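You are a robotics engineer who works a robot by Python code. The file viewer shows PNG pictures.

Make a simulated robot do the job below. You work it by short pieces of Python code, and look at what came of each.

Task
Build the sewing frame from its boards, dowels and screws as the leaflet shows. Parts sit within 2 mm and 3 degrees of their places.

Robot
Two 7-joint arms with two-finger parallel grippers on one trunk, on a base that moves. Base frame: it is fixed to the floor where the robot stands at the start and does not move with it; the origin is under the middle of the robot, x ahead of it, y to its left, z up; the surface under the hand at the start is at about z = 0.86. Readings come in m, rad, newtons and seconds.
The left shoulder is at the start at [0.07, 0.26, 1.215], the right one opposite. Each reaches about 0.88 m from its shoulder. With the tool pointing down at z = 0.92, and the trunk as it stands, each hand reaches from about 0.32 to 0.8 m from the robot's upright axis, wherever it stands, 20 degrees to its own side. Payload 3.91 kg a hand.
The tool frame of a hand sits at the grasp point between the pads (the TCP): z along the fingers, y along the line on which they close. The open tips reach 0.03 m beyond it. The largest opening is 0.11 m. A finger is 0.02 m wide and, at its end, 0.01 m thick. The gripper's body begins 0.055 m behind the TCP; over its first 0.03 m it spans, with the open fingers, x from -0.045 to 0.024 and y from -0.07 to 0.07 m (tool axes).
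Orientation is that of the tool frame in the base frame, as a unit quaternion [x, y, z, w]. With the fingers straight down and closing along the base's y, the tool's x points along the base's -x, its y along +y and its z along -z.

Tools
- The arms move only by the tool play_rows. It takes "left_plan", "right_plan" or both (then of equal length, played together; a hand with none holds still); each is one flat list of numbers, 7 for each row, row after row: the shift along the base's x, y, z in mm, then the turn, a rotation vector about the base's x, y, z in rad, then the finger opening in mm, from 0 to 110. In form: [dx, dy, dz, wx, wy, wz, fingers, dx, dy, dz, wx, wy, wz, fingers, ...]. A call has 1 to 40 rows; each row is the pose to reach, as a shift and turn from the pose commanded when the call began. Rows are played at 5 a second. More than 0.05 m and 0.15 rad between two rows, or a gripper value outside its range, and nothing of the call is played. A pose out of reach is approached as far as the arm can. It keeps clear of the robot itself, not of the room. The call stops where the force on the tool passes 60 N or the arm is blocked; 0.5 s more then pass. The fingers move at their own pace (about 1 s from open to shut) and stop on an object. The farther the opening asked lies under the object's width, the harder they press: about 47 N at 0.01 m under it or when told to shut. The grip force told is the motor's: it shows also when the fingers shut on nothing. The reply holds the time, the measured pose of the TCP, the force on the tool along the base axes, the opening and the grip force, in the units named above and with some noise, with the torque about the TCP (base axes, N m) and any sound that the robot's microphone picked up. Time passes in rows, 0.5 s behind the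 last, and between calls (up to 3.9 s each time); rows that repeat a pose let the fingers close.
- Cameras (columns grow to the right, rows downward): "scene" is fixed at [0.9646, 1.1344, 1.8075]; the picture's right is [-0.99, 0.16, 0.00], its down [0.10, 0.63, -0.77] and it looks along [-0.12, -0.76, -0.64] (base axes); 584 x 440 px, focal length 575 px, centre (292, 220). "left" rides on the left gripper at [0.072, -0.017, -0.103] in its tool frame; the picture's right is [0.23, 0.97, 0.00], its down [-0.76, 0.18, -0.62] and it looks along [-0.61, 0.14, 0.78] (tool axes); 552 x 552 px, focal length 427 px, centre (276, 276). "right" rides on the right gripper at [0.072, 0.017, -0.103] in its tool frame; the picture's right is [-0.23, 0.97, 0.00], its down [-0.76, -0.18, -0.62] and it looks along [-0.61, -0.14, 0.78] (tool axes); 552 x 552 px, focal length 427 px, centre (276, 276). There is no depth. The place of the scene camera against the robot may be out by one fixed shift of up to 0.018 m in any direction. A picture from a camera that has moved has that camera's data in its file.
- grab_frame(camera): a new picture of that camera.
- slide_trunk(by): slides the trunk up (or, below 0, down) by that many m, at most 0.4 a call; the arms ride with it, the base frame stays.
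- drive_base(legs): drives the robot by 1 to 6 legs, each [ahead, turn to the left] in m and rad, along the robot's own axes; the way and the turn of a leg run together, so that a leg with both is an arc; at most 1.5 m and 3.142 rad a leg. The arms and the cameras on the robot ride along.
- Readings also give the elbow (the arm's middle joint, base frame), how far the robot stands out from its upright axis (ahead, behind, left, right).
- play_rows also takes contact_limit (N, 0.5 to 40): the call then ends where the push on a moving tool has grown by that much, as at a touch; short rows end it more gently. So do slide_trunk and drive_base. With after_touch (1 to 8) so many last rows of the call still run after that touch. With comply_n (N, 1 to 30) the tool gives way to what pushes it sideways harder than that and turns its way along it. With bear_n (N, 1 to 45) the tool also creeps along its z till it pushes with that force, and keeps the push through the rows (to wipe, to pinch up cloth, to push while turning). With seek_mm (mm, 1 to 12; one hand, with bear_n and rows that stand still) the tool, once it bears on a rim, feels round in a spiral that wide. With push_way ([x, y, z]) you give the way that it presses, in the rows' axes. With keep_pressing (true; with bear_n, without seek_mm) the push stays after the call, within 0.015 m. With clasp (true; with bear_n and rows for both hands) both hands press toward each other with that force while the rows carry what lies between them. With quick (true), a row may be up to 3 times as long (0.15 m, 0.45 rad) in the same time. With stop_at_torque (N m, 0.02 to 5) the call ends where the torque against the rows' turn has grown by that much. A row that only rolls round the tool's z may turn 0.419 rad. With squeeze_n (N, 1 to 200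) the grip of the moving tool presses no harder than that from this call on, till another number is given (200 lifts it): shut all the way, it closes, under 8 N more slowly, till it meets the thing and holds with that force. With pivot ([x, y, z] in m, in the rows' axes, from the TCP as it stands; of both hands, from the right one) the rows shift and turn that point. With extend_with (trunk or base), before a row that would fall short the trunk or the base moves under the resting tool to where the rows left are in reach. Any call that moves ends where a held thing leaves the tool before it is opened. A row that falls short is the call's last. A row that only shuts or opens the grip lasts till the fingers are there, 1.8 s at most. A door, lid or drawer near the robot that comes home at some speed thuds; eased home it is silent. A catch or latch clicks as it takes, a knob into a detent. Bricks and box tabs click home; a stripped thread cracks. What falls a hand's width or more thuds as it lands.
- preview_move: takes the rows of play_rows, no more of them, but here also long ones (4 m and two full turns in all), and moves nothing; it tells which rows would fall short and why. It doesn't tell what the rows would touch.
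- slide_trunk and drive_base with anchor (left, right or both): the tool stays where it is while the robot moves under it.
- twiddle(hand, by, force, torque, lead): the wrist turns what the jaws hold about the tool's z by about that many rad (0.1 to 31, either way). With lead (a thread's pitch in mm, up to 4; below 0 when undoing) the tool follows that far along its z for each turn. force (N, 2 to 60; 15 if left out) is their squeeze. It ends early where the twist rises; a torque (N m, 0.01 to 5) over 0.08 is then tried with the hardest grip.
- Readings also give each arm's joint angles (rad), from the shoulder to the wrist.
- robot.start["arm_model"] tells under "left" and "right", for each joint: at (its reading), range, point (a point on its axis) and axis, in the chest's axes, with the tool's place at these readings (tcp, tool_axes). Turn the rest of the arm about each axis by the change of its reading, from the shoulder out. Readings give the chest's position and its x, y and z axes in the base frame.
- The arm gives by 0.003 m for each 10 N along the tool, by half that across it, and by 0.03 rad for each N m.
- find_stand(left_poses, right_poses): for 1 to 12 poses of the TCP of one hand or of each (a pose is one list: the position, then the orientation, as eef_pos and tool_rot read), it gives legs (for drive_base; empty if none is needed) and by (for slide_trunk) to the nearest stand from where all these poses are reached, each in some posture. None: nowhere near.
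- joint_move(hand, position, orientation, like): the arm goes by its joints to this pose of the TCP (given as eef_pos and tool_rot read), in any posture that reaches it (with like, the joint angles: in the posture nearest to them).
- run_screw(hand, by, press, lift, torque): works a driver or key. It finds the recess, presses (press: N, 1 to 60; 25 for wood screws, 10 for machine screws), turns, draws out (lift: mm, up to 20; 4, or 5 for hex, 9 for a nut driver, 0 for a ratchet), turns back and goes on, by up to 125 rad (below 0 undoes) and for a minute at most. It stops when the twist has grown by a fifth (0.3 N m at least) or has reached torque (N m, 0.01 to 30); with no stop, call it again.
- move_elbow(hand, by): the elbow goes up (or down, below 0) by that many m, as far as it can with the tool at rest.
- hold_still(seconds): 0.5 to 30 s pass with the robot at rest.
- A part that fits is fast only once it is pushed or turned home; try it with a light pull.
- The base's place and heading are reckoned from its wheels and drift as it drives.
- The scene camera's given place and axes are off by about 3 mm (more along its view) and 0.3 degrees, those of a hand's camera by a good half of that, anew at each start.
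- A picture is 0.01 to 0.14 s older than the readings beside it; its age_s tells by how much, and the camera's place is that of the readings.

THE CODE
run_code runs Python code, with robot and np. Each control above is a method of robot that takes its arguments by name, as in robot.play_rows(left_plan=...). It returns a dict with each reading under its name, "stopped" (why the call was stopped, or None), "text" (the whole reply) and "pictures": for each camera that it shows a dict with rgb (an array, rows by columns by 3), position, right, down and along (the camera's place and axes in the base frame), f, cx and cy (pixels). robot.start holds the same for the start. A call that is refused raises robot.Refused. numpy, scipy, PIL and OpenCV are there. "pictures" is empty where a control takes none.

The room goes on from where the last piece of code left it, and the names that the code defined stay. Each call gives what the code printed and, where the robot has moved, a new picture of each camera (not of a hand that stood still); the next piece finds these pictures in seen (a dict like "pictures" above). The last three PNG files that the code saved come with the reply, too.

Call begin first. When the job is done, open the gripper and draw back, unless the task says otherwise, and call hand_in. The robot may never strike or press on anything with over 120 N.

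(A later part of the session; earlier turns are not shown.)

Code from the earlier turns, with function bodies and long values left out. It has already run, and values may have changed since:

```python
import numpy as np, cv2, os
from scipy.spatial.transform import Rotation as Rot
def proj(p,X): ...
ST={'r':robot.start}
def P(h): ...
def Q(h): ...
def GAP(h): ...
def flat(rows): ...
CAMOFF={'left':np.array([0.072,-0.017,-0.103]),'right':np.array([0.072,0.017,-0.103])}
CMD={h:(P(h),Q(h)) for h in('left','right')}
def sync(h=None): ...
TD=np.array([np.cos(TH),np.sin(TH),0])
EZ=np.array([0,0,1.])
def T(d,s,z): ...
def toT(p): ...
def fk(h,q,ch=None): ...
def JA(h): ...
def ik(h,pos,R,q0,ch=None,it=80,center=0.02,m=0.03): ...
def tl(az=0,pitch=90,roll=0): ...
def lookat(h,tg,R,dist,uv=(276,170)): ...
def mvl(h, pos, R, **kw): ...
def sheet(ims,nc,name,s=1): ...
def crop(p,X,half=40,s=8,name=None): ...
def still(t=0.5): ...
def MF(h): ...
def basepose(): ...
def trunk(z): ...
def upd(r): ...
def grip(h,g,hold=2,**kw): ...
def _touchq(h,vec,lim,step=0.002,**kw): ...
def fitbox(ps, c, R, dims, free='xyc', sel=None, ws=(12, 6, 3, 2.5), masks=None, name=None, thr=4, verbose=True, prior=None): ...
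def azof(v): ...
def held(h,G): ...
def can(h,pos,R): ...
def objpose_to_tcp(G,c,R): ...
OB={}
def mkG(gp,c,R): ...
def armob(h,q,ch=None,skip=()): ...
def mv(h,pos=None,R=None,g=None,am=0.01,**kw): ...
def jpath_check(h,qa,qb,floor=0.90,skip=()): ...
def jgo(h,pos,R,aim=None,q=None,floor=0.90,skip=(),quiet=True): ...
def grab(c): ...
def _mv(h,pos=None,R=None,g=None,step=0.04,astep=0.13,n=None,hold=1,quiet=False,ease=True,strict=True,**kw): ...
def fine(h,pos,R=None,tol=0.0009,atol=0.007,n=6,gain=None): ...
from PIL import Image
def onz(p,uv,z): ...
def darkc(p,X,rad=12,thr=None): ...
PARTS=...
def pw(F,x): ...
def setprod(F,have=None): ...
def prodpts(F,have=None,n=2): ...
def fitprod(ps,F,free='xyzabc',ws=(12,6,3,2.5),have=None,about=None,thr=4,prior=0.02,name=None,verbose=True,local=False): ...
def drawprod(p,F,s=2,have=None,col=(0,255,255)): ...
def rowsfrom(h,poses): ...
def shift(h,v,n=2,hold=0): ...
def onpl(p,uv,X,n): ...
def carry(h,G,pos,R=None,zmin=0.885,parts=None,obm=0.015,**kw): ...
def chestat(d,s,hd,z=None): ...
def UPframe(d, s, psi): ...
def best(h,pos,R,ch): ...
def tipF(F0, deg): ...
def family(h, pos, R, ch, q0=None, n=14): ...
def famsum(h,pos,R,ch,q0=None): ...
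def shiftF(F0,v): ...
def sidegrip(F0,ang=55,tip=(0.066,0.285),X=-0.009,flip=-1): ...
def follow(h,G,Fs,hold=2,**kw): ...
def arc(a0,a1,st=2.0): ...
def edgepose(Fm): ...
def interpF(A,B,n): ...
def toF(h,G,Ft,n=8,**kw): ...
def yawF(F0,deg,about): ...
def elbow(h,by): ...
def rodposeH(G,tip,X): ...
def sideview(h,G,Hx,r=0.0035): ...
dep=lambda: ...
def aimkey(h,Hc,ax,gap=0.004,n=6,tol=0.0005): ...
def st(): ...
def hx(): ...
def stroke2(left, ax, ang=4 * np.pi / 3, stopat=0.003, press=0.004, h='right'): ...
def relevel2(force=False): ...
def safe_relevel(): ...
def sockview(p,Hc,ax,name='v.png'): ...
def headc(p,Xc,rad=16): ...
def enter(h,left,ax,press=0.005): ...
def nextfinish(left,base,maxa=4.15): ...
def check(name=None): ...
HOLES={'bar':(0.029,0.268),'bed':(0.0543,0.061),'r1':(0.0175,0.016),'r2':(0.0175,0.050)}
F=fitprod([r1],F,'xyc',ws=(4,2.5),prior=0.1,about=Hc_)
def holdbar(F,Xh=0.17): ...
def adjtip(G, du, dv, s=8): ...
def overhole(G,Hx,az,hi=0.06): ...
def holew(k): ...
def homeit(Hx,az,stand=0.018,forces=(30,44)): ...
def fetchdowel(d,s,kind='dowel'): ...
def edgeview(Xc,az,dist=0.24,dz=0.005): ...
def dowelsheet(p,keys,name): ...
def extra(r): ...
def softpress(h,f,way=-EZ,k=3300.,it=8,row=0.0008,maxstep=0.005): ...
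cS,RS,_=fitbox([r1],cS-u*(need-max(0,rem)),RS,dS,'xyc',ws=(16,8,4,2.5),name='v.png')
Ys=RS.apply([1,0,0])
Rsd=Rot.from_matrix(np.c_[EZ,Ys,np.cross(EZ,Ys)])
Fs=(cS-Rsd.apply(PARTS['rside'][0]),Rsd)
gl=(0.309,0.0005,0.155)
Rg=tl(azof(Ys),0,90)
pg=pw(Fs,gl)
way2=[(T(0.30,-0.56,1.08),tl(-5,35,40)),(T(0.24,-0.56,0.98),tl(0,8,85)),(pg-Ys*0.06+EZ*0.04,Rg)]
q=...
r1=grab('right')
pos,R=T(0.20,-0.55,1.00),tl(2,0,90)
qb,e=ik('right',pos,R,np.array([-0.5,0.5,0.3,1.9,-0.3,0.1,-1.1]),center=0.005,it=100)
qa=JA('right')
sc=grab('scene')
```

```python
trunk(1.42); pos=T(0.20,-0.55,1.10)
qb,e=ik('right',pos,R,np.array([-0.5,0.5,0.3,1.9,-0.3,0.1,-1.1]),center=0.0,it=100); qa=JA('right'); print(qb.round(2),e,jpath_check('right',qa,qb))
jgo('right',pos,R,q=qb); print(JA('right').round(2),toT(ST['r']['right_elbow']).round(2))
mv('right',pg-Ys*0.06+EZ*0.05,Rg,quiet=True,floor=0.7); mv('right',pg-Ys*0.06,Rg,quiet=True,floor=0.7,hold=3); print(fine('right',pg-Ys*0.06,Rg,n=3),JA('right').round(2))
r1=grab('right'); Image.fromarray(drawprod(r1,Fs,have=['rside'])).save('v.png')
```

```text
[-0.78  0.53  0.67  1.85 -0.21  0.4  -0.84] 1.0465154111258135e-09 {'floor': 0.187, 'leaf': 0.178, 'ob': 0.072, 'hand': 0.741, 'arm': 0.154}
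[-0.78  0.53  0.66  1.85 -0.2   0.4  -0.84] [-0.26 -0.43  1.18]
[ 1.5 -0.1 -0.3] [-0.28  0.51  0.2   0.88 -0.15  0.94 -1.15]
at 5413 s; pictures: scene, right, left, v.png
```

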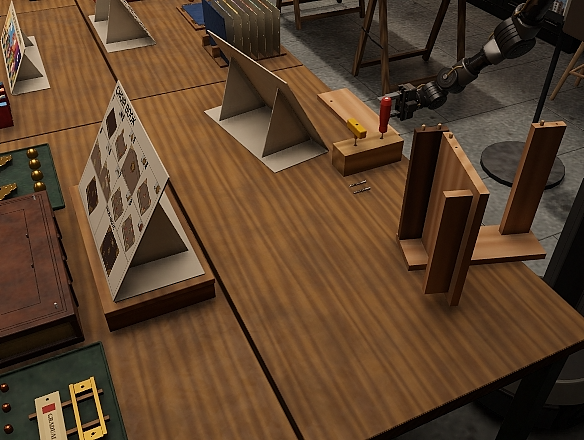

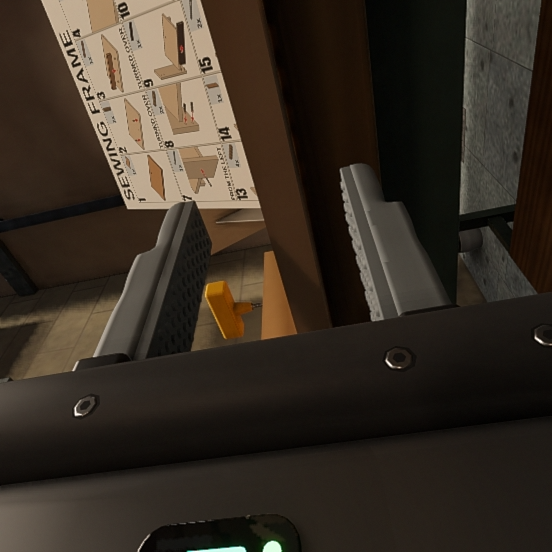

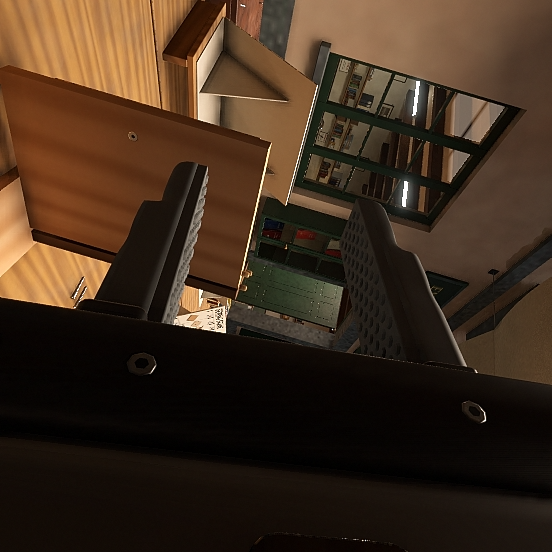

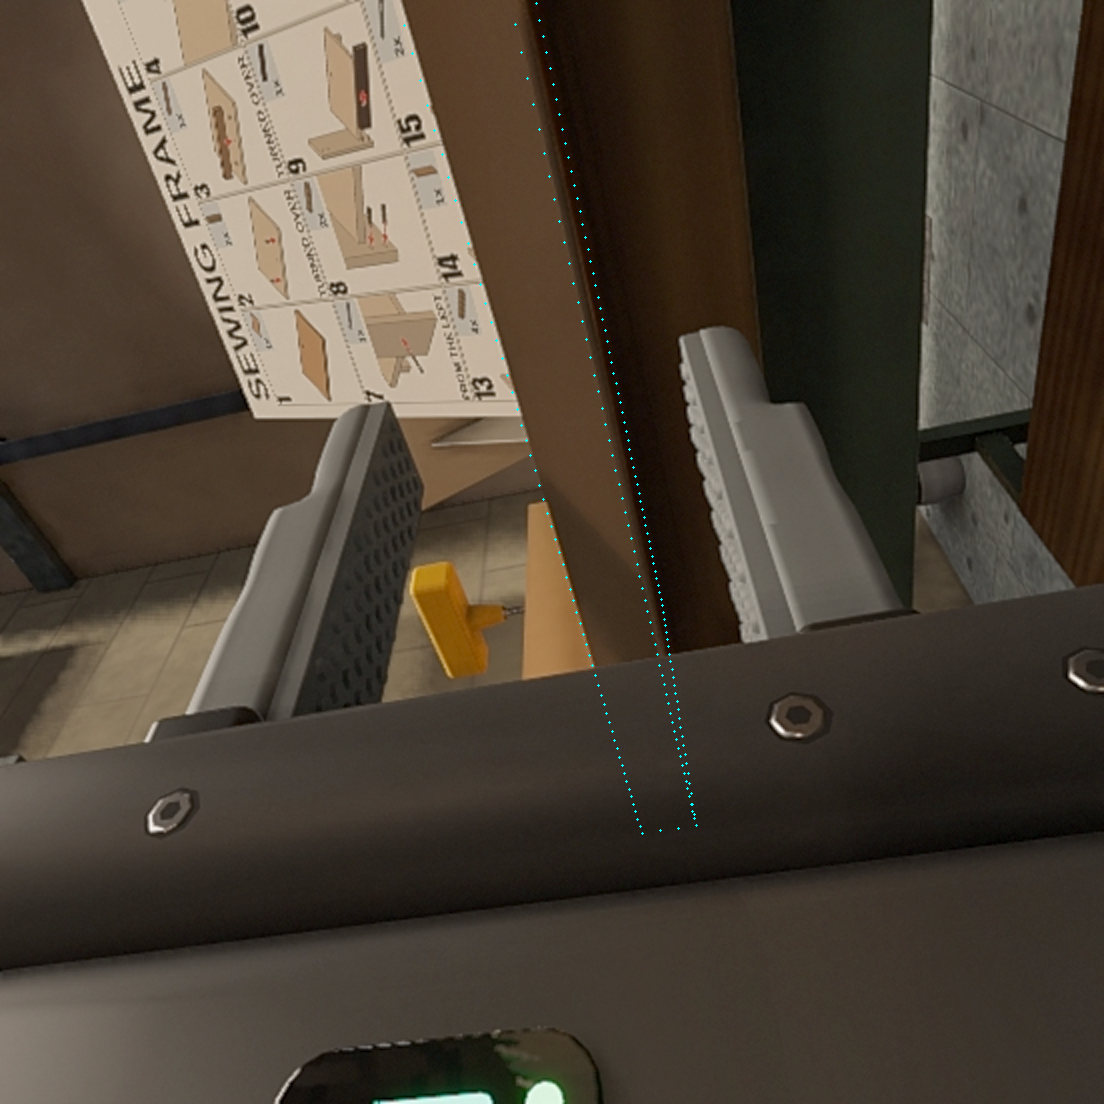

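```python
r=_touchq('right',pg-CMD['right'][0],3.5,step=0.003); still(); print(r['stopped'],(toT(P('right')-pg)*1000).round(1),MF('right').round(1))
if r['stopped']: shift('right',-Ys*0.003,hold=2)
tg=CMD['right'][0].copy(); tg[2]=pg[2]+0.0005; print(fine('right',tg,Rg,n=3))
for g in (26,0): grip('right',g,hold=3)
still(); print(GAP('right'),toT(MF('right')).round(1),toT(ST['r']['right_wrist_torque']).round(2)); sync('right')
gp=(P('right'),Q('right')); Fs2=(Fs[0]+EZ*(gp[0][2]-0.869),Fs[1]); Gq=mkG(gp,*Fs2); OB.pop('rside')
shift('right',EZ*0.03,n=5,hold=2); still(); print(GAP('right'),toT(MF('right')).round(2),toT(ST['r']['right_wrist_torque']).round(2))
r1=grab('right'); Image.fromarray(drawprod(r1,held('right',Gq),have=['rside'])).save('v.png')
```

```text
None [-0.9 -0.3 -0.9] [ 0.1  0.3 -0.3]
[-0.2 -1.   0. ]
0.018 [-0.2  0.2 -0.2] [-0.05  0.04 -0.03]
0.018 [-0.   -0.16 -5.15] [-0.02  0.27 -0.03]
at 5427 s; pictures: scene, right, v.png
```

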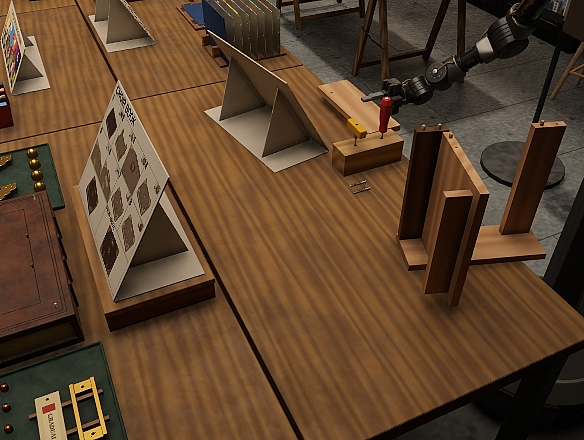

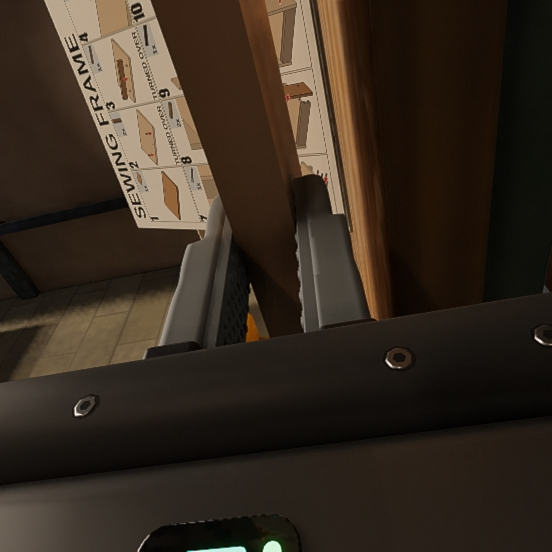

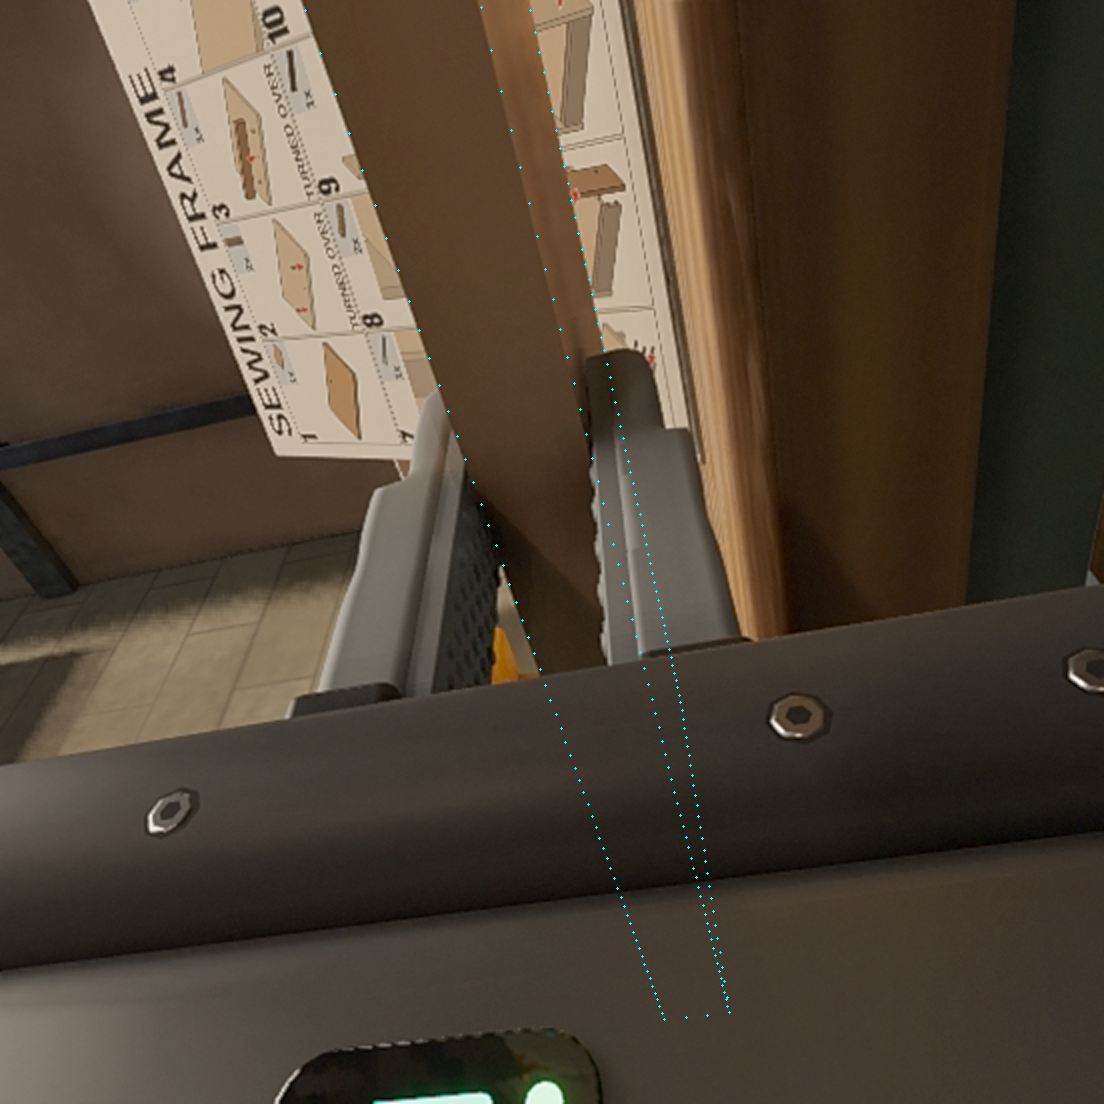

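```python
pF,RF=objpose_to_tcp(Gq,*F); print(toT(pF))
for pos,R in [(T(0.31,-0.54,1.10),Rg),(T(0.37,-0.50,1.25),Rg),(T(0.39,-0.25,1.27),tl(40,0,90)),(pF+EZ*0.08-F[1].apply([0,0.05,0]),RF),(pF+EZ*0.07,RF)]:
    print(carry('right',Gq,pos,R,parts=['rside']),JA('right').round(2),toT(ST['r']['right_elbow']).round(2))
print(GAP('right'),MF('right').round(1))
```

```text
[0.3798 0.0648 1.187 ]
{'z0': 0.89, 'zmin': 0.9, 'z1': 1.091, 'hand': 0.829, 'arm': 0.848, 'ob': 0.029} [-0.48  0.61  0.49  1.77 -0.22  0.22 -0.86] [-0.17 -0.46  1.14]
{'z0': 1.091, 'zmin': 1.098, 'z1': 1.241, 'hand': 0.785, 'arm': 0.797, 'ob': 0.044} [-0.35  0.8   0.53  2.09 -0.3  -0.22 -0.59] [-0.12 -0.51  1.17]
{'z0': 1.241, 'zmin': 1.242, 'z1': 1.261, 'hand': 0.507, 'arm': 0.571, 'ob': 0.152} [ 0.08  0.85  0.02  2.22 -0.52 -0.09 -0.49] [-0.01 -0.51  1.17]
{'z0': 1.261, 'zmin': 1.258, 'z1': 1.258, 'hand': 0.285, 'arm': 0.335, 'ob': 0.08} [ 0.56  0.44 -0.51  2.08 -0.79 -0.08 -0.57] [ 0.15 -0.37  1.14]
{'z0': 1.258, 'zmin': 1.248, 'z1': 1.248, 'hand': 0.24, 'arm': 0.298, 'ob': 0.07} [ 0.59  0.32 -0.58  1.97 -0.77 -0.12 -0.65] [ 0.17 -0.33  1.13]
0.018 [-0.3 -0.3 -4.3]
at 5441 s; pictures: scene, right
```

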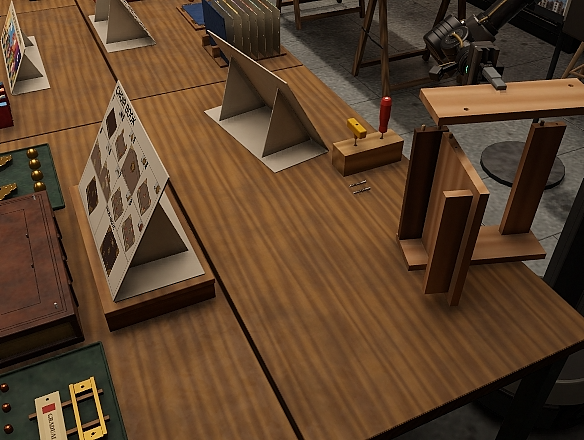

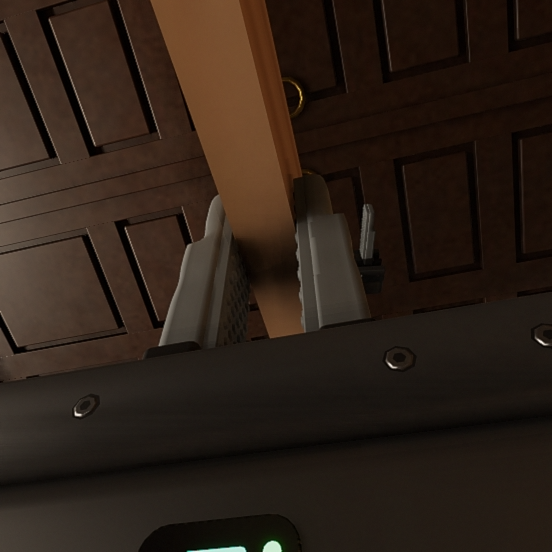

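```python
Fh=held('right',Gq); OB['rside']=(pw(Fh,PARTS['rside'][0]),Fh[1],np.array(PARTS['rside'][1]))
R=tl(-88,0,180); cam=pw(F,(0.20,0.30,0.20)); pos=cam-R.apply(CAMOFF['left']); print(toT(pos),can('left',pos,R))
mvl('left',T(0.27,0.38,1.17),tl(-55,5,-130),quiet=True,g=100); mvl('left',pos,R,quiet=True,hold=3); print(JA('left').round(2))
l1=grab('left'); r1=grab('right'); Fh=held('right',Gq)
Fr=fitprod([l1,r1],Fh,'xyzabc',ws=(8,5,2.5),local=True,prior=0.2,have=['rside'],about=P('right'))
Fa=fitprod([l1],F,'xyc',ws=(6,4,2.5),prior=0.1,about=pw(F,(0.3,0.03,0.15)))
im=drawprod(l1,Fa); 
for k,v in list(HOLES.items())+[('s1',(0.0903,0.061)),('s2',(0.029,0.302))]:
    X0=pw(Fr,(0.3,)+v); uv=proj(l1,X0); cv2.circle(im,tuple(int(t) for t in uv*2),2,(255,0,0),-1)
    if (uv>15).all() and (uv<[535,330]).all(): print(k,(Fr[1].inv().apply(onpl(l1,darkc(l1,X0,9),X0,Fr[1].apply([1,0,0]))-X0)*1000).round(1))
for X0 in prodpts(Fr,['rside']): cv2.circle(im,tuple(int(t) for t in np.clip(proj(l1,X0)*2,-999,2999)),3,(0,255,0),-1)
Image.fromarray(im).save('v.png')
```

```text
[0.4367 0.2635 1.15  ] (True, 'every row is in reach')
[ 0.96  0.88 -1.33  1.36 -0.27  1.05  0.91]
fit {'x': 0.7, 'y': -1.1, 'z': -0.9, 'a': -0.1, 'b': 0.1, 'c': 0.2} n 145 med 0.10 inl 0.95
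fit {'x': 0.4, 'y': -4.1, 'c': -0.9} n 65 med 0.35 inl 0.86
bed [ 0.  -0.7  0.3]
r1 [-0.  -1.   0.3]
r2 [-0.  -1.1  0.3]
s1 [-0.  -0.4  0.2]
at 5446 s; pictures: scene, left, v.png
```

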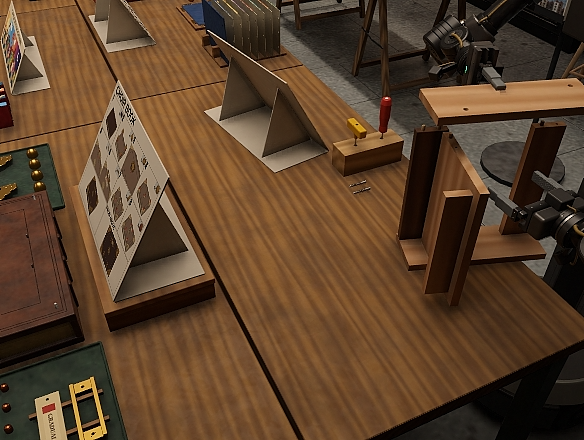

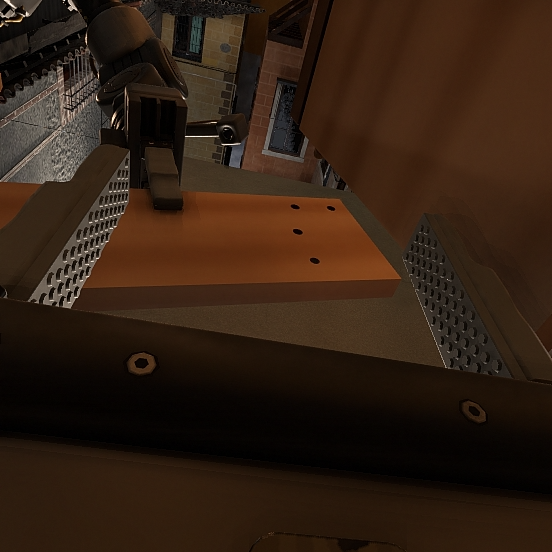

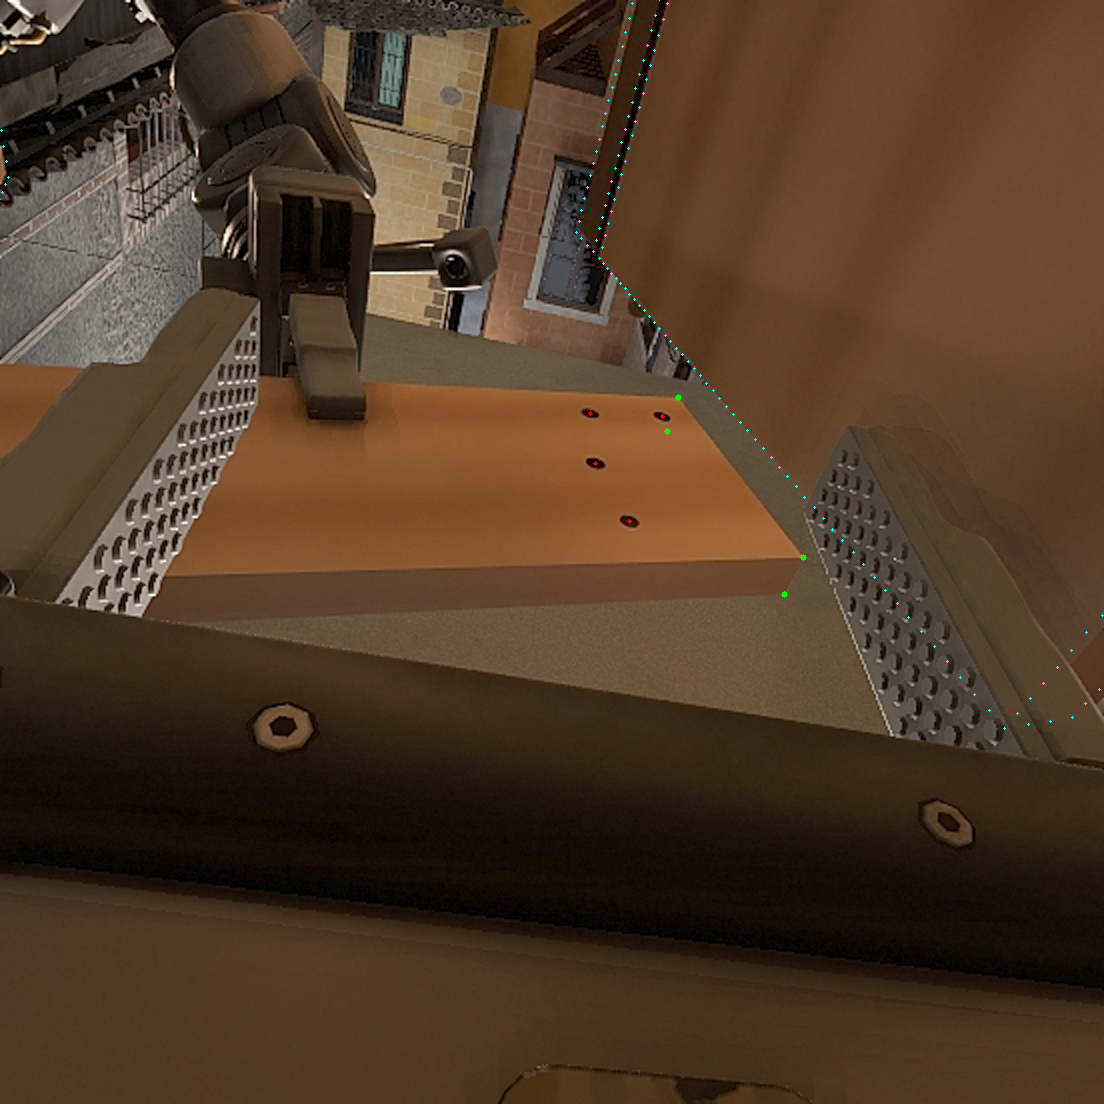

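```python
Gq=mkG(r1['tool'],*Fr); Yp=F[1].apply([0,1,0]); Zp=F[1].apply([0,0,1]); OB.pop('rside')
pF,RF=objpose_to_tcp(Gq,*F)
print(carry('right',Gq,pF+EZ*0.06-Yp*0.115,RF,parts=['rside'])); mv('right',pF+EZ*0.02-Yp*0.115,RF,quiet=True,hold=3,skip='all',step=0.015); print(fine('right',pF+EZ*0.02-Yp*0.115,RF,n=3))
Fh=held('right',Gq); OB['rside']=(pw(Fh,PARTS['rside'][0]),Fh[1],np.array(PARTS['rside'][1]))
mv('left',T(0.34,0.36,1.20),tl(-70,0,-170),quiet=True); mvl('left',T(0.33,0.36,1.36),tl(-60,25,-90),quiet=True); print(JA('left').round(2))
for az,pi,ro in [(-105,25,0),(-85,30,0),(-75,40,0),(-15,75,0),(-60,50,-60)]:
    R=tl(az,pi,ro); pos=lookat('left',pw(F,(0.31,0.0,0.15)),R,0.36,(276,130)); print(az,pi,ro,toT(pos).round(2),famsum('left',pos,R,None))
```

```text
{'z0': 1.247, 'zmin': 1.238, 'z1': 1.238, 'hand': 0.099, 'arm': 0.228, 'ob': 0.061}
[-1.5 -0.4  0.9]
[ 1.08  1.52 -0.82  2.21 -0.64  0.4  -0.04]
-105 25 0 [0.44 0.25 1.33] best 0.68 [ 1.82  0.81 -1.89  1.43 -0.58  1.15 -2.15] elbow z 1.48 ok z 1.43..1.52
-85 30 0 [0.38 0.25 1.35] best 0.56 [ 1.61  1.08 -1.38  1.96 -0.77  0.58 -1.81] elbow z 1.43 ok z 1.35..1.55
-75 40 0 [0.35 0.21 1.37] best 0.37 [ 1.67  0.99 -1.19  2.15 -1.02  0.33 -1.46] elbow z 1.45 ok z 1.40..1.60
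-15 75 0 [0.37 0.08 1.43] best 0.43 [ 2.53  0.12 -2.05  1.79 -0.96  0.59 -0.1 ] elbow z 1.72 ok z 1.67..1.75
-60 50 -60 [0.35 0.21 1.38] best 0.28 [ 1.95  0.9  -1.42  2.24 -1.1   0.19 -0.04] elbow z 1.52 ok z 1.48..1.66
at 5458 s; pictures: scene, right, left
```

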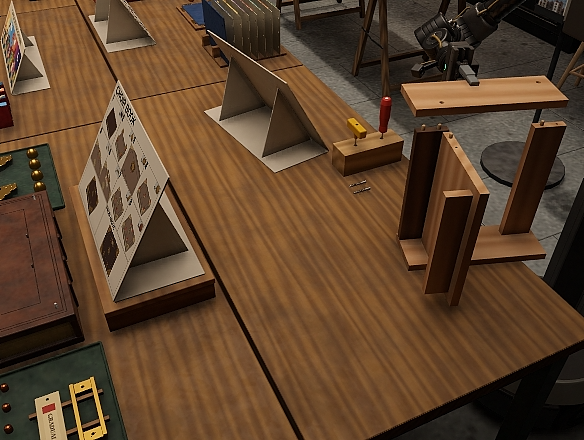

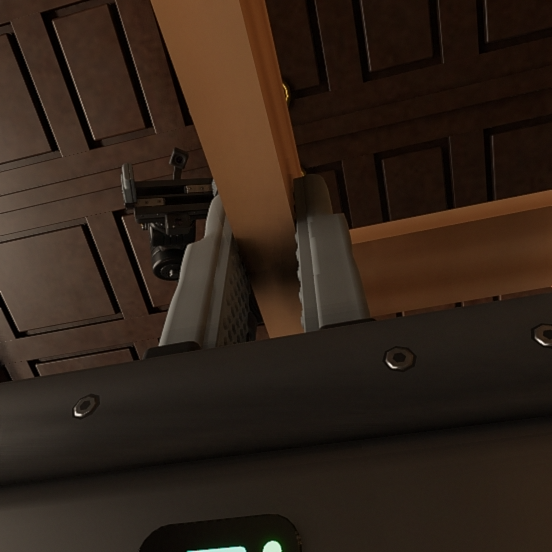

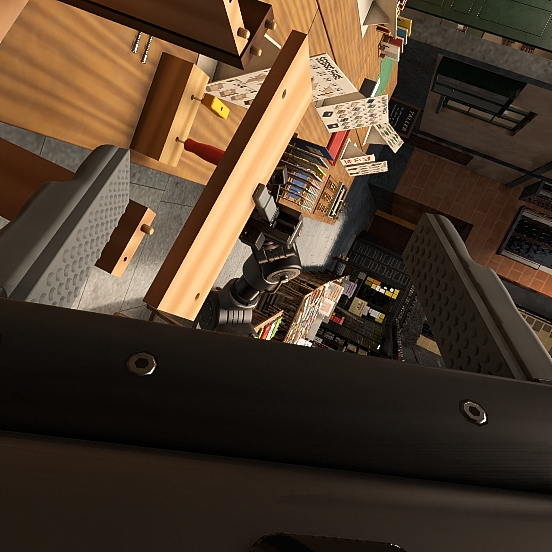

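```python
PS=[]
for az,pi in [(-80,38),(-103,25)]:
    R=tl(az,pi,0); pos=lookat('left',pw(F,(0.31,0.0,0.155)),R,0.34,(276,120)); mvl('left',pos,R,quiet=True,hold=3,g=110); print(JA('left').round(2)); PS.append(grab('left'))
r1=grab('right'); Fh=held('right',Gq)
Fr=fitprod(PS,Fh,'xyzabc',ws=(8,5,2.5),local=True,prior=0.1,have=['rside'],about=P('right'))
# end faces only
def fitend(ps,F,k,free='xy'):
    c=np.array(PARTS[k][0]); dm=np.array(PARTS[k][1]); c0=pw(F,c)
    c1,R1,_=fitbox(ps,c0,F[1],dm,free,sel=lambda a,b:a[0]>0 and b[0]>0,ws=(6,4,2.5),verbose=False,prior=0.1); return F[1].inv().apply(c1-c0)
for k in ('rail','bed','bar'): print(k,(fitend(PS,F,k,'xyz')*1000).round(1),[(fitend([p],F,k)*1000).round(1) for p in PS])
ims=[]
for p in PS:
    im=drawprod(p,Fr,have=['rside'],s=2)
    for k in HOLES: cv2.circle(im,tuple(int(t) for t in proj(p,holew(k)+EZ*0.01)*2),2,(255,0,0),-1)
    ims.append(im[:700])
sheet(ims,1,'v.png')
```

```text
[ 1.48  0.98 -1.03  2.09 -1.07  0.36 -1.63]
[ 1.49  0.82 -1.28  1.44 -1.17  0.92 -2.43]
fit {'x': 1.0, 'y': 1.7, 'z': -2.3, 'a': 0.2, 'b': -0.2, 'c': 0.0} n 236 med 0.22 inl 1.00
rail [-0.2 -3.9 -1.6] [array([ 0. , -3.6, -0.8]), array([ 0. , -3.8, -1.6])]
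bed [-1.2 -4.4 -1.5] [array([ 0. , -3.5, -0.7]), array([ 0. , -3.8, -1.2])]
bar [ 0.2 -1.6 -1.5] [array([ 0. , -1.6, -1.4]), array([ 0. , -1.8, -1.5])]
at 5466 s; pictures: scene, left, v.png
```

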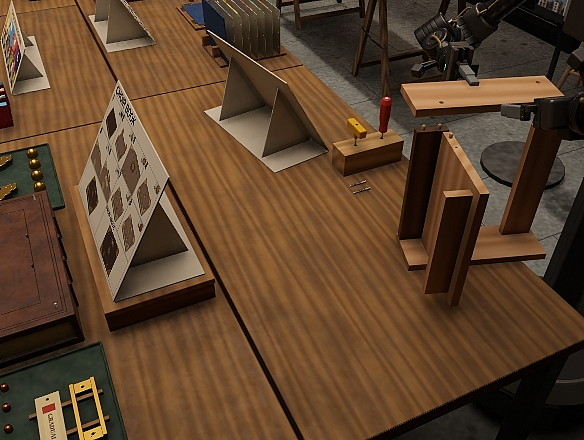

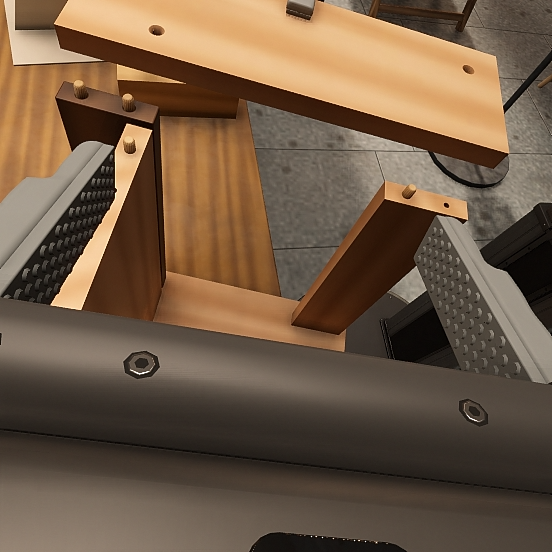

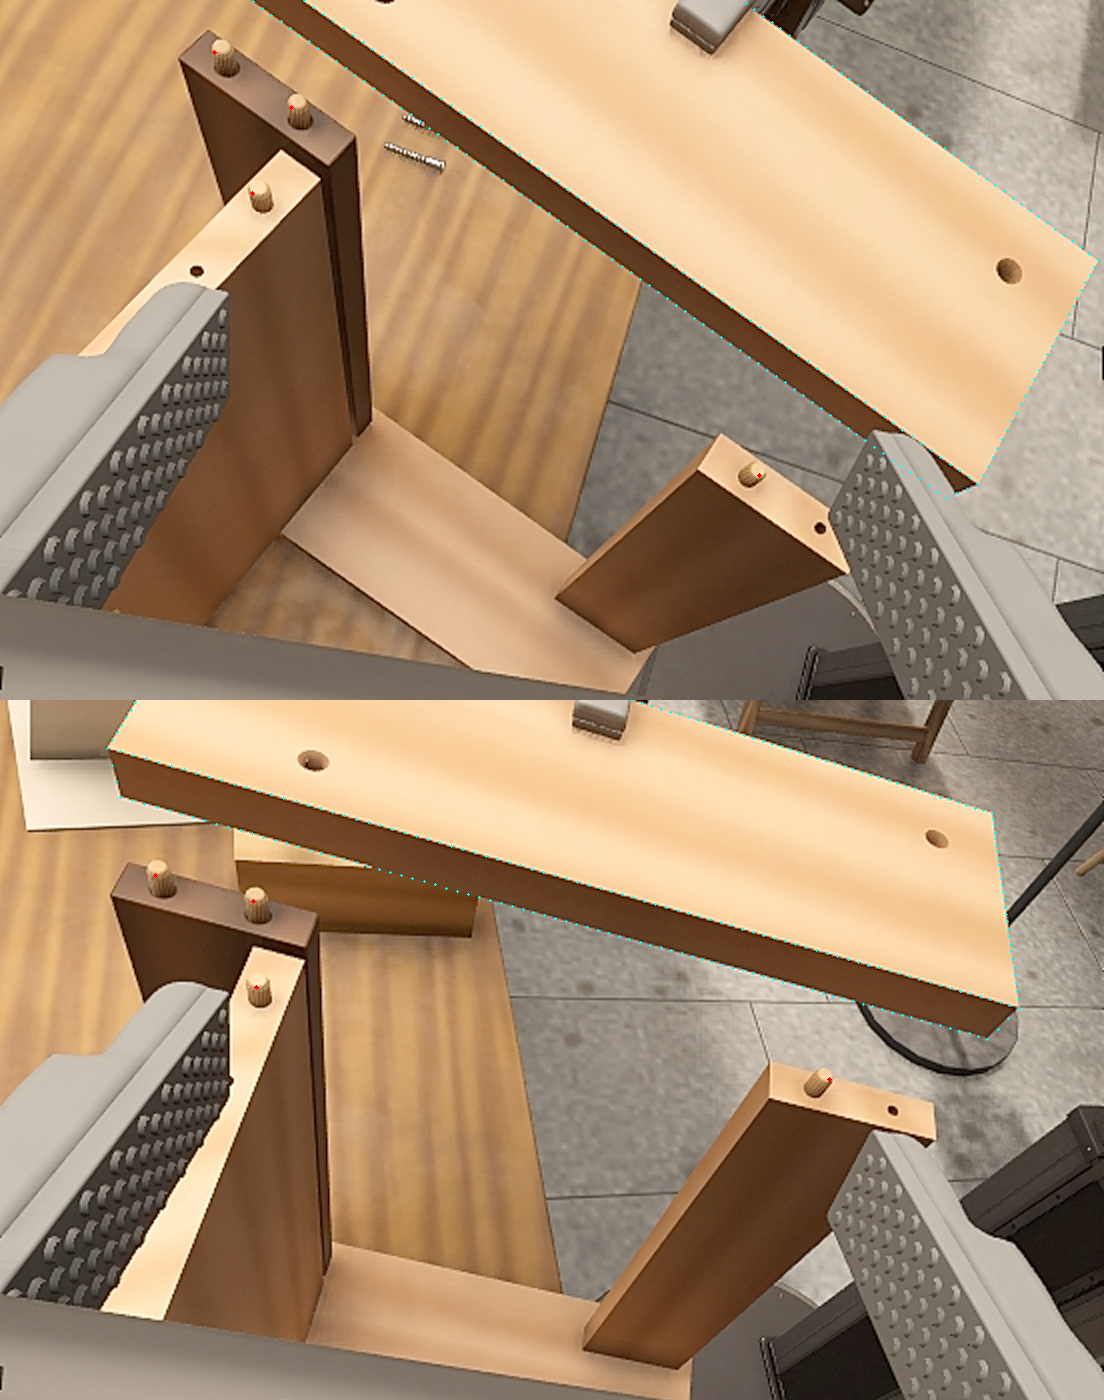

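```python
def frametop(ps,F):
    d={k:fitend(ps,F,k) for k in ('rail','bed','bar')}
    dy0=(d['rail'][1]+d['bed'][1])/2; dz=np.mean([d[k][2] for k in d]); ang=(d['bar'][1]-dy0)/0.24
    c=pw(F,(0.3,0.03,0.045)); dR=Rot.from_rotvec(F[1].apply([-ang,0,0])); print({k:(v*1000).round(1) for k,v in d.items()})
    return (c+F[1].apply([0,dy0,dz])+dR.apply(F[0]-c),dR*F[1])
Ft=frametop(PS,F); print('check',[(fitend(PS,Ft,k)*1000).round(1) for k in ('rail','bed','bar')])
F=Ft; setprod(F); OB.pop('rside',None); OFFS={k:(0,0) for k in HOLES}
Gq=mkG(r1['tool'],*Fr); pF,RF=objpose_to_tcp(Gq,*F)
mv('right',pF+EZ*0.02,RF,quiet=True,hold=3,skip='all',step=0.015); print(fine('right',pF+EZ*0.0145,RF,tol=0.0006,atol=0.003,n=8))
def rel(Fr):
    print('board-frame',{k:(F[1].inv().apply(pw(Fr,(0.3,)+v)-pw(F,(0.3,)+v))*1000).round(1).tolist() for k,v in HOLES.items()},'ang',np.degrees((F[1].inv()*Fr[1]).as_rotvec()).round(2))
rel(held('right',Gq))
l1=grab('left'); Fr=fitprod([l1],held('right',Gq),'yza',ws=(5,3,2.5),local=True,prior=0.1,have=['rside'],about=P('right')); rel(Fr)
Image.fromarray(drawprod(l1,Fr,have=['rside'])).save('v.png')
```

```text
{'rail': array([ 0. , -3.7, -1.4]), 'bed': array([ 0. , -3.6, -1. ]), 'bar': array([ 0. , -1.7, -1.5])}
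check [array([ 0. ,  0. , -0.3]), array([ 0. , -0.1,  0.8]), array([ 0. ,  0. , -0.2])]
[-0.3 -0.1 -0.3]
board-frame {'bar': [14.2, -0.4, 0.4], 'bed': [14.1, -0.0, 0.4], 'r1': [14.1, 0.1, 0.3], 'r2': [14.2, 0.0, 0.3]} ang [0.11 0.02 0.04]
fit {'y': 1.0, 'z': -0.2, 'a': 0.1} n 115 med 0.16 inl 1.00
board-frame {'bar': [14.2, 0.5, 0.2], 'bed': [14.1, 1.2, 0.3], 'r1': [14.1, 1.3, 0.2], 'r2': [14.2, 1.2, 0.2]} ang [0.17 0.02 0.04]
at 5474 s; pictures: scene, right, v.png
```

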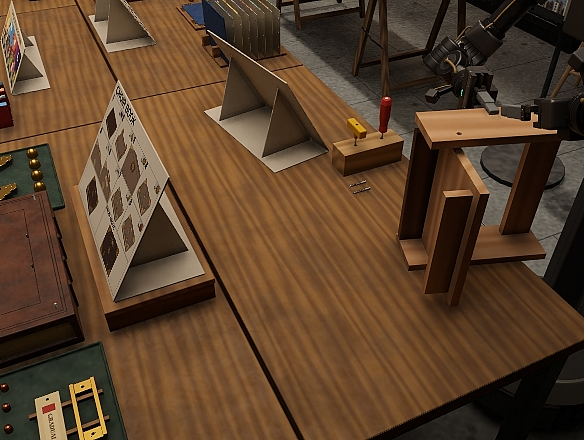

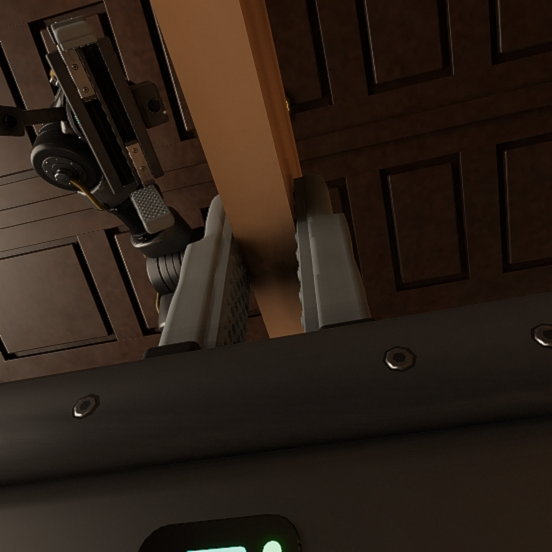

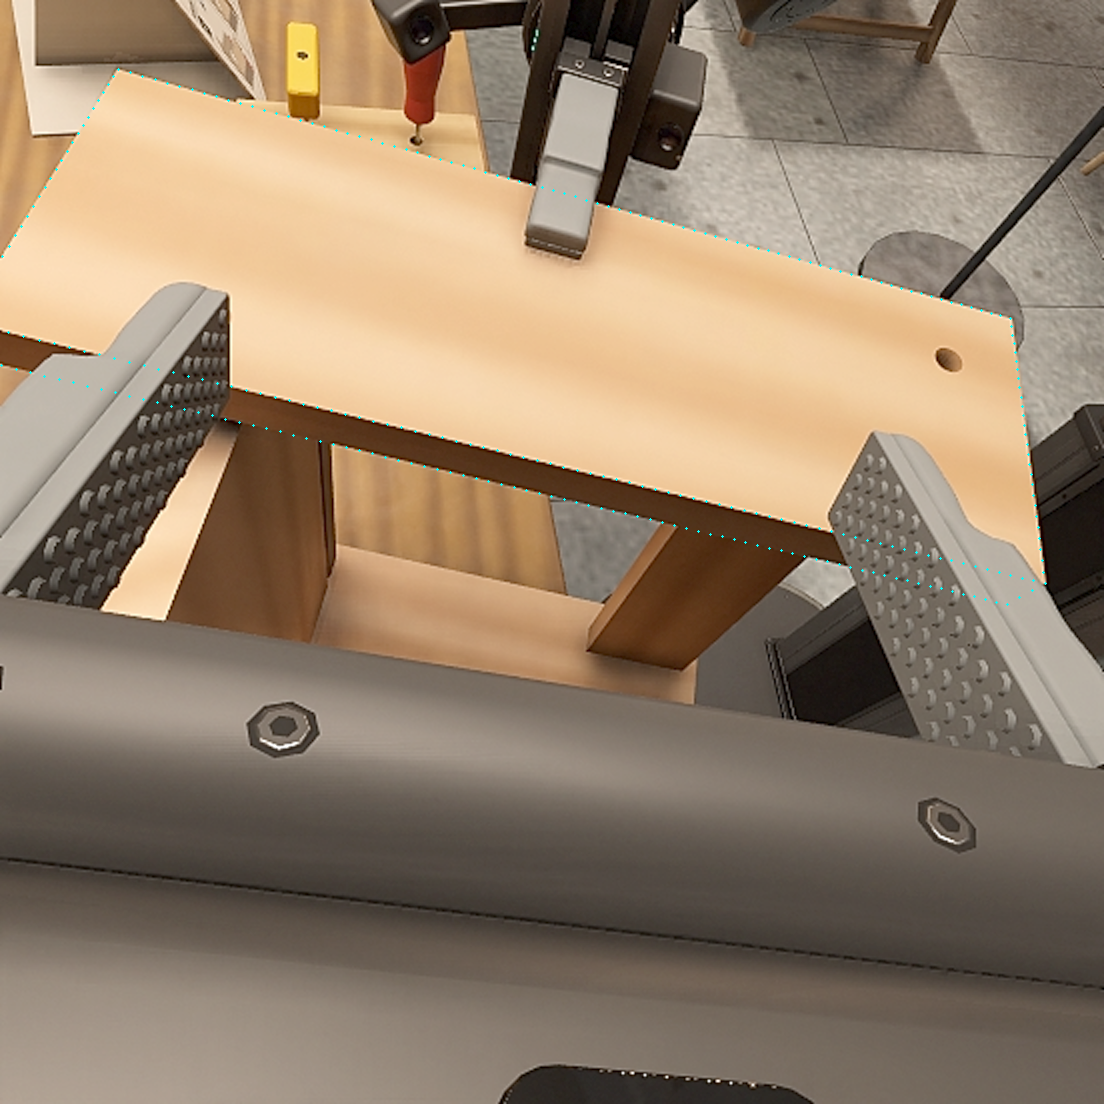

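```python
c=CMD['right']; dR=Rot.from_rotvec([0,0,-np.radians(0.12)]); _mv('right',c[0]-Yp*0.0006-Zp*0.0002,dR*c[1],n=1,hold=3,quiet=True); rel(held('right',Gq))
Fh=held('right',Gq); OB['rside']=(pw(Fh,PARTS['rside'][0]),Fh[1],np.array(PARTS['rside'][1]))
mv('left',CMD['left'][0]+Yp*0.07+Zp*0.03,quiet=True)
def camat(h,cam,R): return cam-R.apply(CAMOFF[h])
R=tl(-80,-18,0); pos=camat('left',pw(F,(0.275,0.38,0.215)),R); print(toT(pos),can('left',pos,R))
mvl('left',pos,R,quiet=True,hold=3); print(JA('left').round(2))
def gapview(p,keys,name='v.png',half=22,s=14):
    ims=[]
    for k in keys:
        X0=holew(k)+EZ*0.008; im=crop(p,X0,half,s).astype(float); im=np.clip(255*(im/np.percentile(im,98))**0.6,0,255).astype(np.uint8).copy(); ims.append(im)
    sheet(ims,len(ims),name)
l1=grab('left'); gapview(l1,['r1','bed','r2','bar'],half=20,s=12); print([proj(l1,holew(k)).round() for k in HOLES])
```

```text
board-frame {'bar': [13.9, 0.3, -1.5], 'bed': [14.1, -1.9, -1.8], 'r1': [14.2, -2.4, -1.4], 'r2': [14.2, -2.0, -1.4]} ang [-0.62 -0.06  0.12]
[0.4308 0.3223 1.1164] (True, 'every row is in reach')
[ 0.62  0.78 -0.89  1.1  -0.43  1.33 -2.46]
Traceback (most recent call last):
  File "code353", line 12, in <module>
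    l1=grab('left'); gapview(l1,['r1','bed','r2','bar'],half=20,s=12); print([proj(l1,holew(k)).round() for k in HOLES])
  File "code114", line 8, in grab
    return corr(rawgrab(c),XC[c])
                ~~~~~~~^^^
  File "code114", line 5, in rawgrab
    q=camat(fuse(ps),p); q['raw']=p; return q
TypeError: camat() missing 1 required positional argument: 'R'
at 5479 s; pictures: scene, left
```

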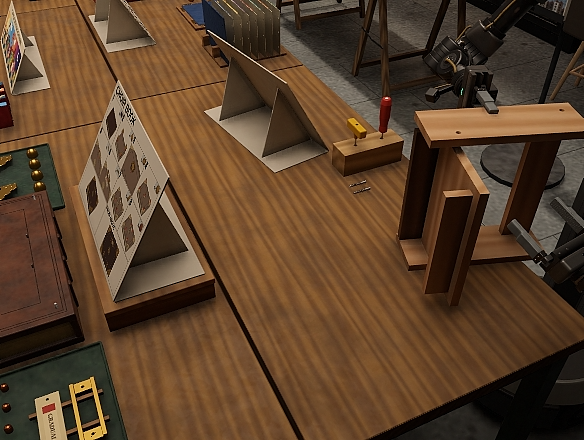

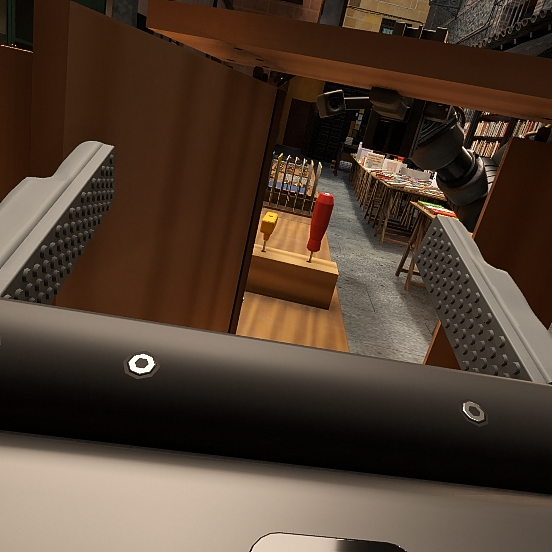

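```python
import linecache, ast
campos=camat
def olddefs(name):
    out=[]
    for i in range(1,400):
        src=''.join(linecache.getlines('code%d'%i))
        if 'def %s('%name in src:
            try:
                for nd in ast.parse(src).body:
                    if isinstance(nd,ast.FunctionDef) and nd.name==name: out.append((i,ast.get_source_segment(src,nd)))
            except Exception as e: print(i,e)
    return out
for i,s in olddefs('camat'): print(i,s)
for nm in ('arc','check','rel','st','follow','elbow','enter','hx','best','family','interpF','edgeview','sideview','holdbar','fitend'): print(nm,[i for i,s in olddefs(nm)])
```

```text
113 def camat(pose,p):
    M=(pose[1]*NOM[p['cam']][1]).as_matrix(); q=dict(p); q.update(position=pose[0]+pose[1].apply(NOM[p['cam']][0]),right=M[:,0],down=M[:,1],along=M[:,2]); q['tool']=pose; return q
353 def camat(h,cam,R): return cam-R.apply(CAMOFF[h])
arc [71, 284]
check [319]
rel [352]
st [28, 308]
follow [283]
elbow [293]
enter [313]
hx [309]
best [276]
family [278]
interpF [286]
edgeview [336]
sideview [297]
holdbar [325]
fitend [351]
at 5479 s; pictures: none, as the robot has not moved
```

```python
exec(olddefs('camat')[0][1],globals()); print(olddefs('st')[0][1])
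pT=pF+EZ*0.014-Yp*0.0006; RT=Rot.from_rotvec([0,0,-np.radians(0.05)])*RF
def trim(h,pos,R,tol=0.0005,atol=0.0022,n=10):
    for i in range(n):
        still(); e=pos-P(h); w=(R*Q(h).inv()).as_rotvec()
        if np.linalg.norm(e)<tol and np.linalg.norm(w)<atol: break
        sync(h); upd(robot.play_rows(**{h+'_plan':flat(rowsfrom(h,[(CMD[h][0]+e*0.6,Rot.from_rotvec(w*0.6)*CMD[h][1])]*3))}))
    sync(h); print('trim',i,(toT(e)*1000).round(1),np.degrees(toT(w)).round(2))
still(); rel(held('right',Gq)); trim('right',pT,RT); rel(held('right',Gq))
l1=grab('left'); gapview(l1,['r1','bed','r2'],half=20,s=14); print([proj(l1,holew(k)).round() for k in HOLES])
```

```text
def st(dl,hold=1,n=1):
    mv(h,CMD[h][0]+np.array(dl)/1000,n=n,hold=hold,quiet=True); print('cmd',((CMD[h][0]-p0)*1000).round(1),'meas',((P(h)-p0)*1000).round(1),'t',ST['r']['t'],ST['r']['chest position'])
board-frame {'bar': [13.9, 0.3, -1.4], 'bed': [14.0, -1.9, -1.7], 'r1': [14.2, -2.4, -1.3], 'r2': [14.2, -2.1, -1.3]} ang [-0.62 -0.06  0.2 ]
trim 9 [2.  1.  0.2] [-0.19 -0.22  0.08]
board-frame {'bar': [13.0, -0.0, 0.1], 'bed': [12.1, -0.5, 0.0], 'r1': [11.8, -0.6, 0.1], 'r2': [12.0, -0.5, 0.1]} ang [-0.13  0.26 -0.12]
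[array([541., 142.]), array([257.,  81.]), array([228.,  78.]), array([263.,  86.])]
at 5492 s; pictures: scene, v.png
```

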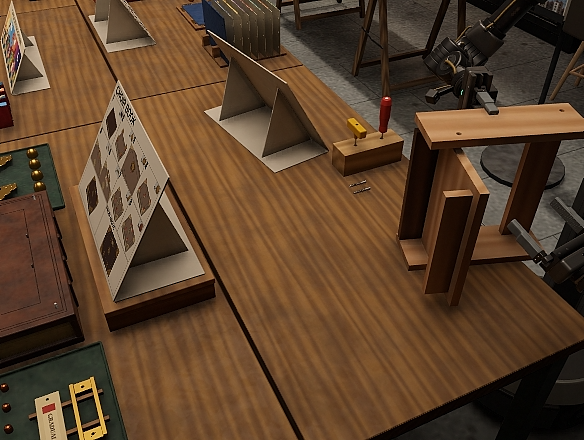

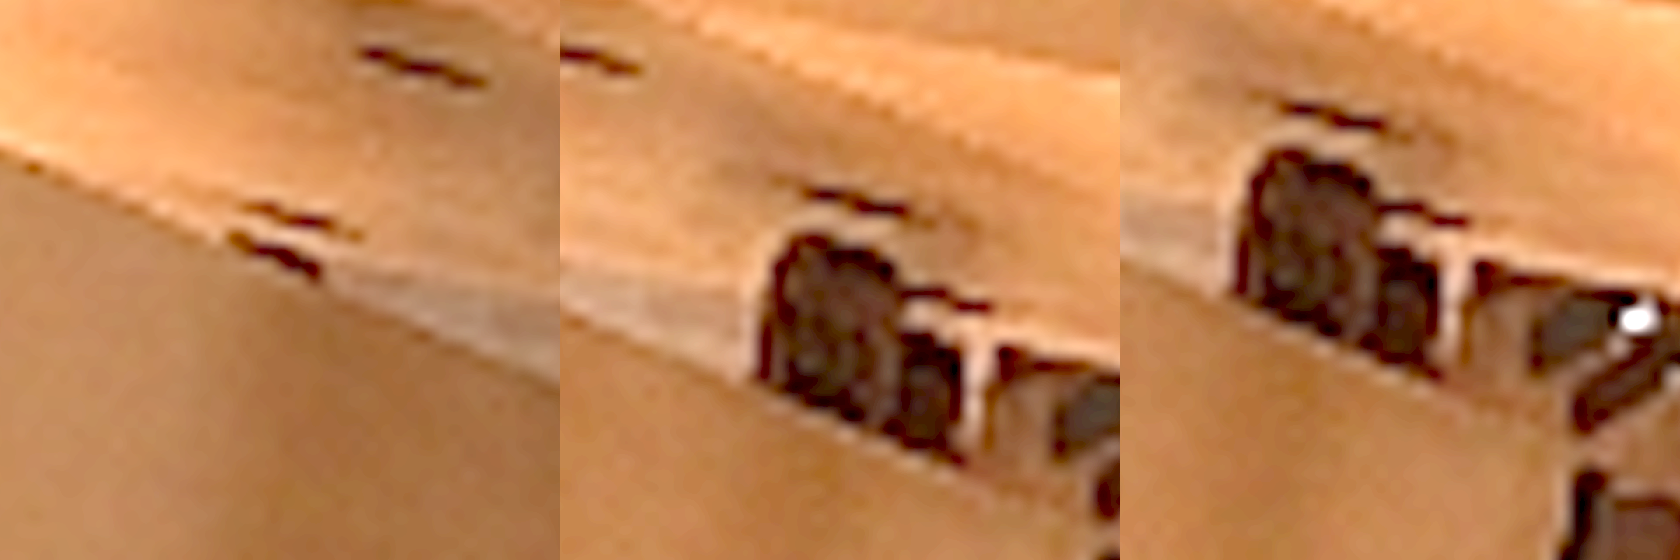

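```python
def stR():
    Ri=F[1].inv(); r=ST['r']; print('R F',Ri.apply(MF('right')).round(1),'T',Ri.apply(r['right_wrist_torque']).round(2),'gap',GAP('right'),'| L F',Ri.apply(MF('left')).round(1)); rel(held('right',Gq))
r=_touchq('right',-EZ*0.008-Zp*0.0002,8,step=0.0006); still(); print(r['stopped']); stR()
l1=grab('left'); gapview(l1,['r1','bed'],half=26,s=14)
```

```text
None
R F [ 0.4  0.1 -2.5] T [ 0.05 -0.18  0.2 ] gap 0.018 | L F [-0.   0.3 -0.1]
board-frame {'bar': [8.2, -0.2, -0.8], 'bed': [8.9, -0.4, -0.9], 'r1': [8.8, -0.5, -0.8], 'r2': [8.7, -0.4, -0.8]} ang [-0.05 -0.14 -0.37]
at 5496 s; pictures: scene, right, v.png
```

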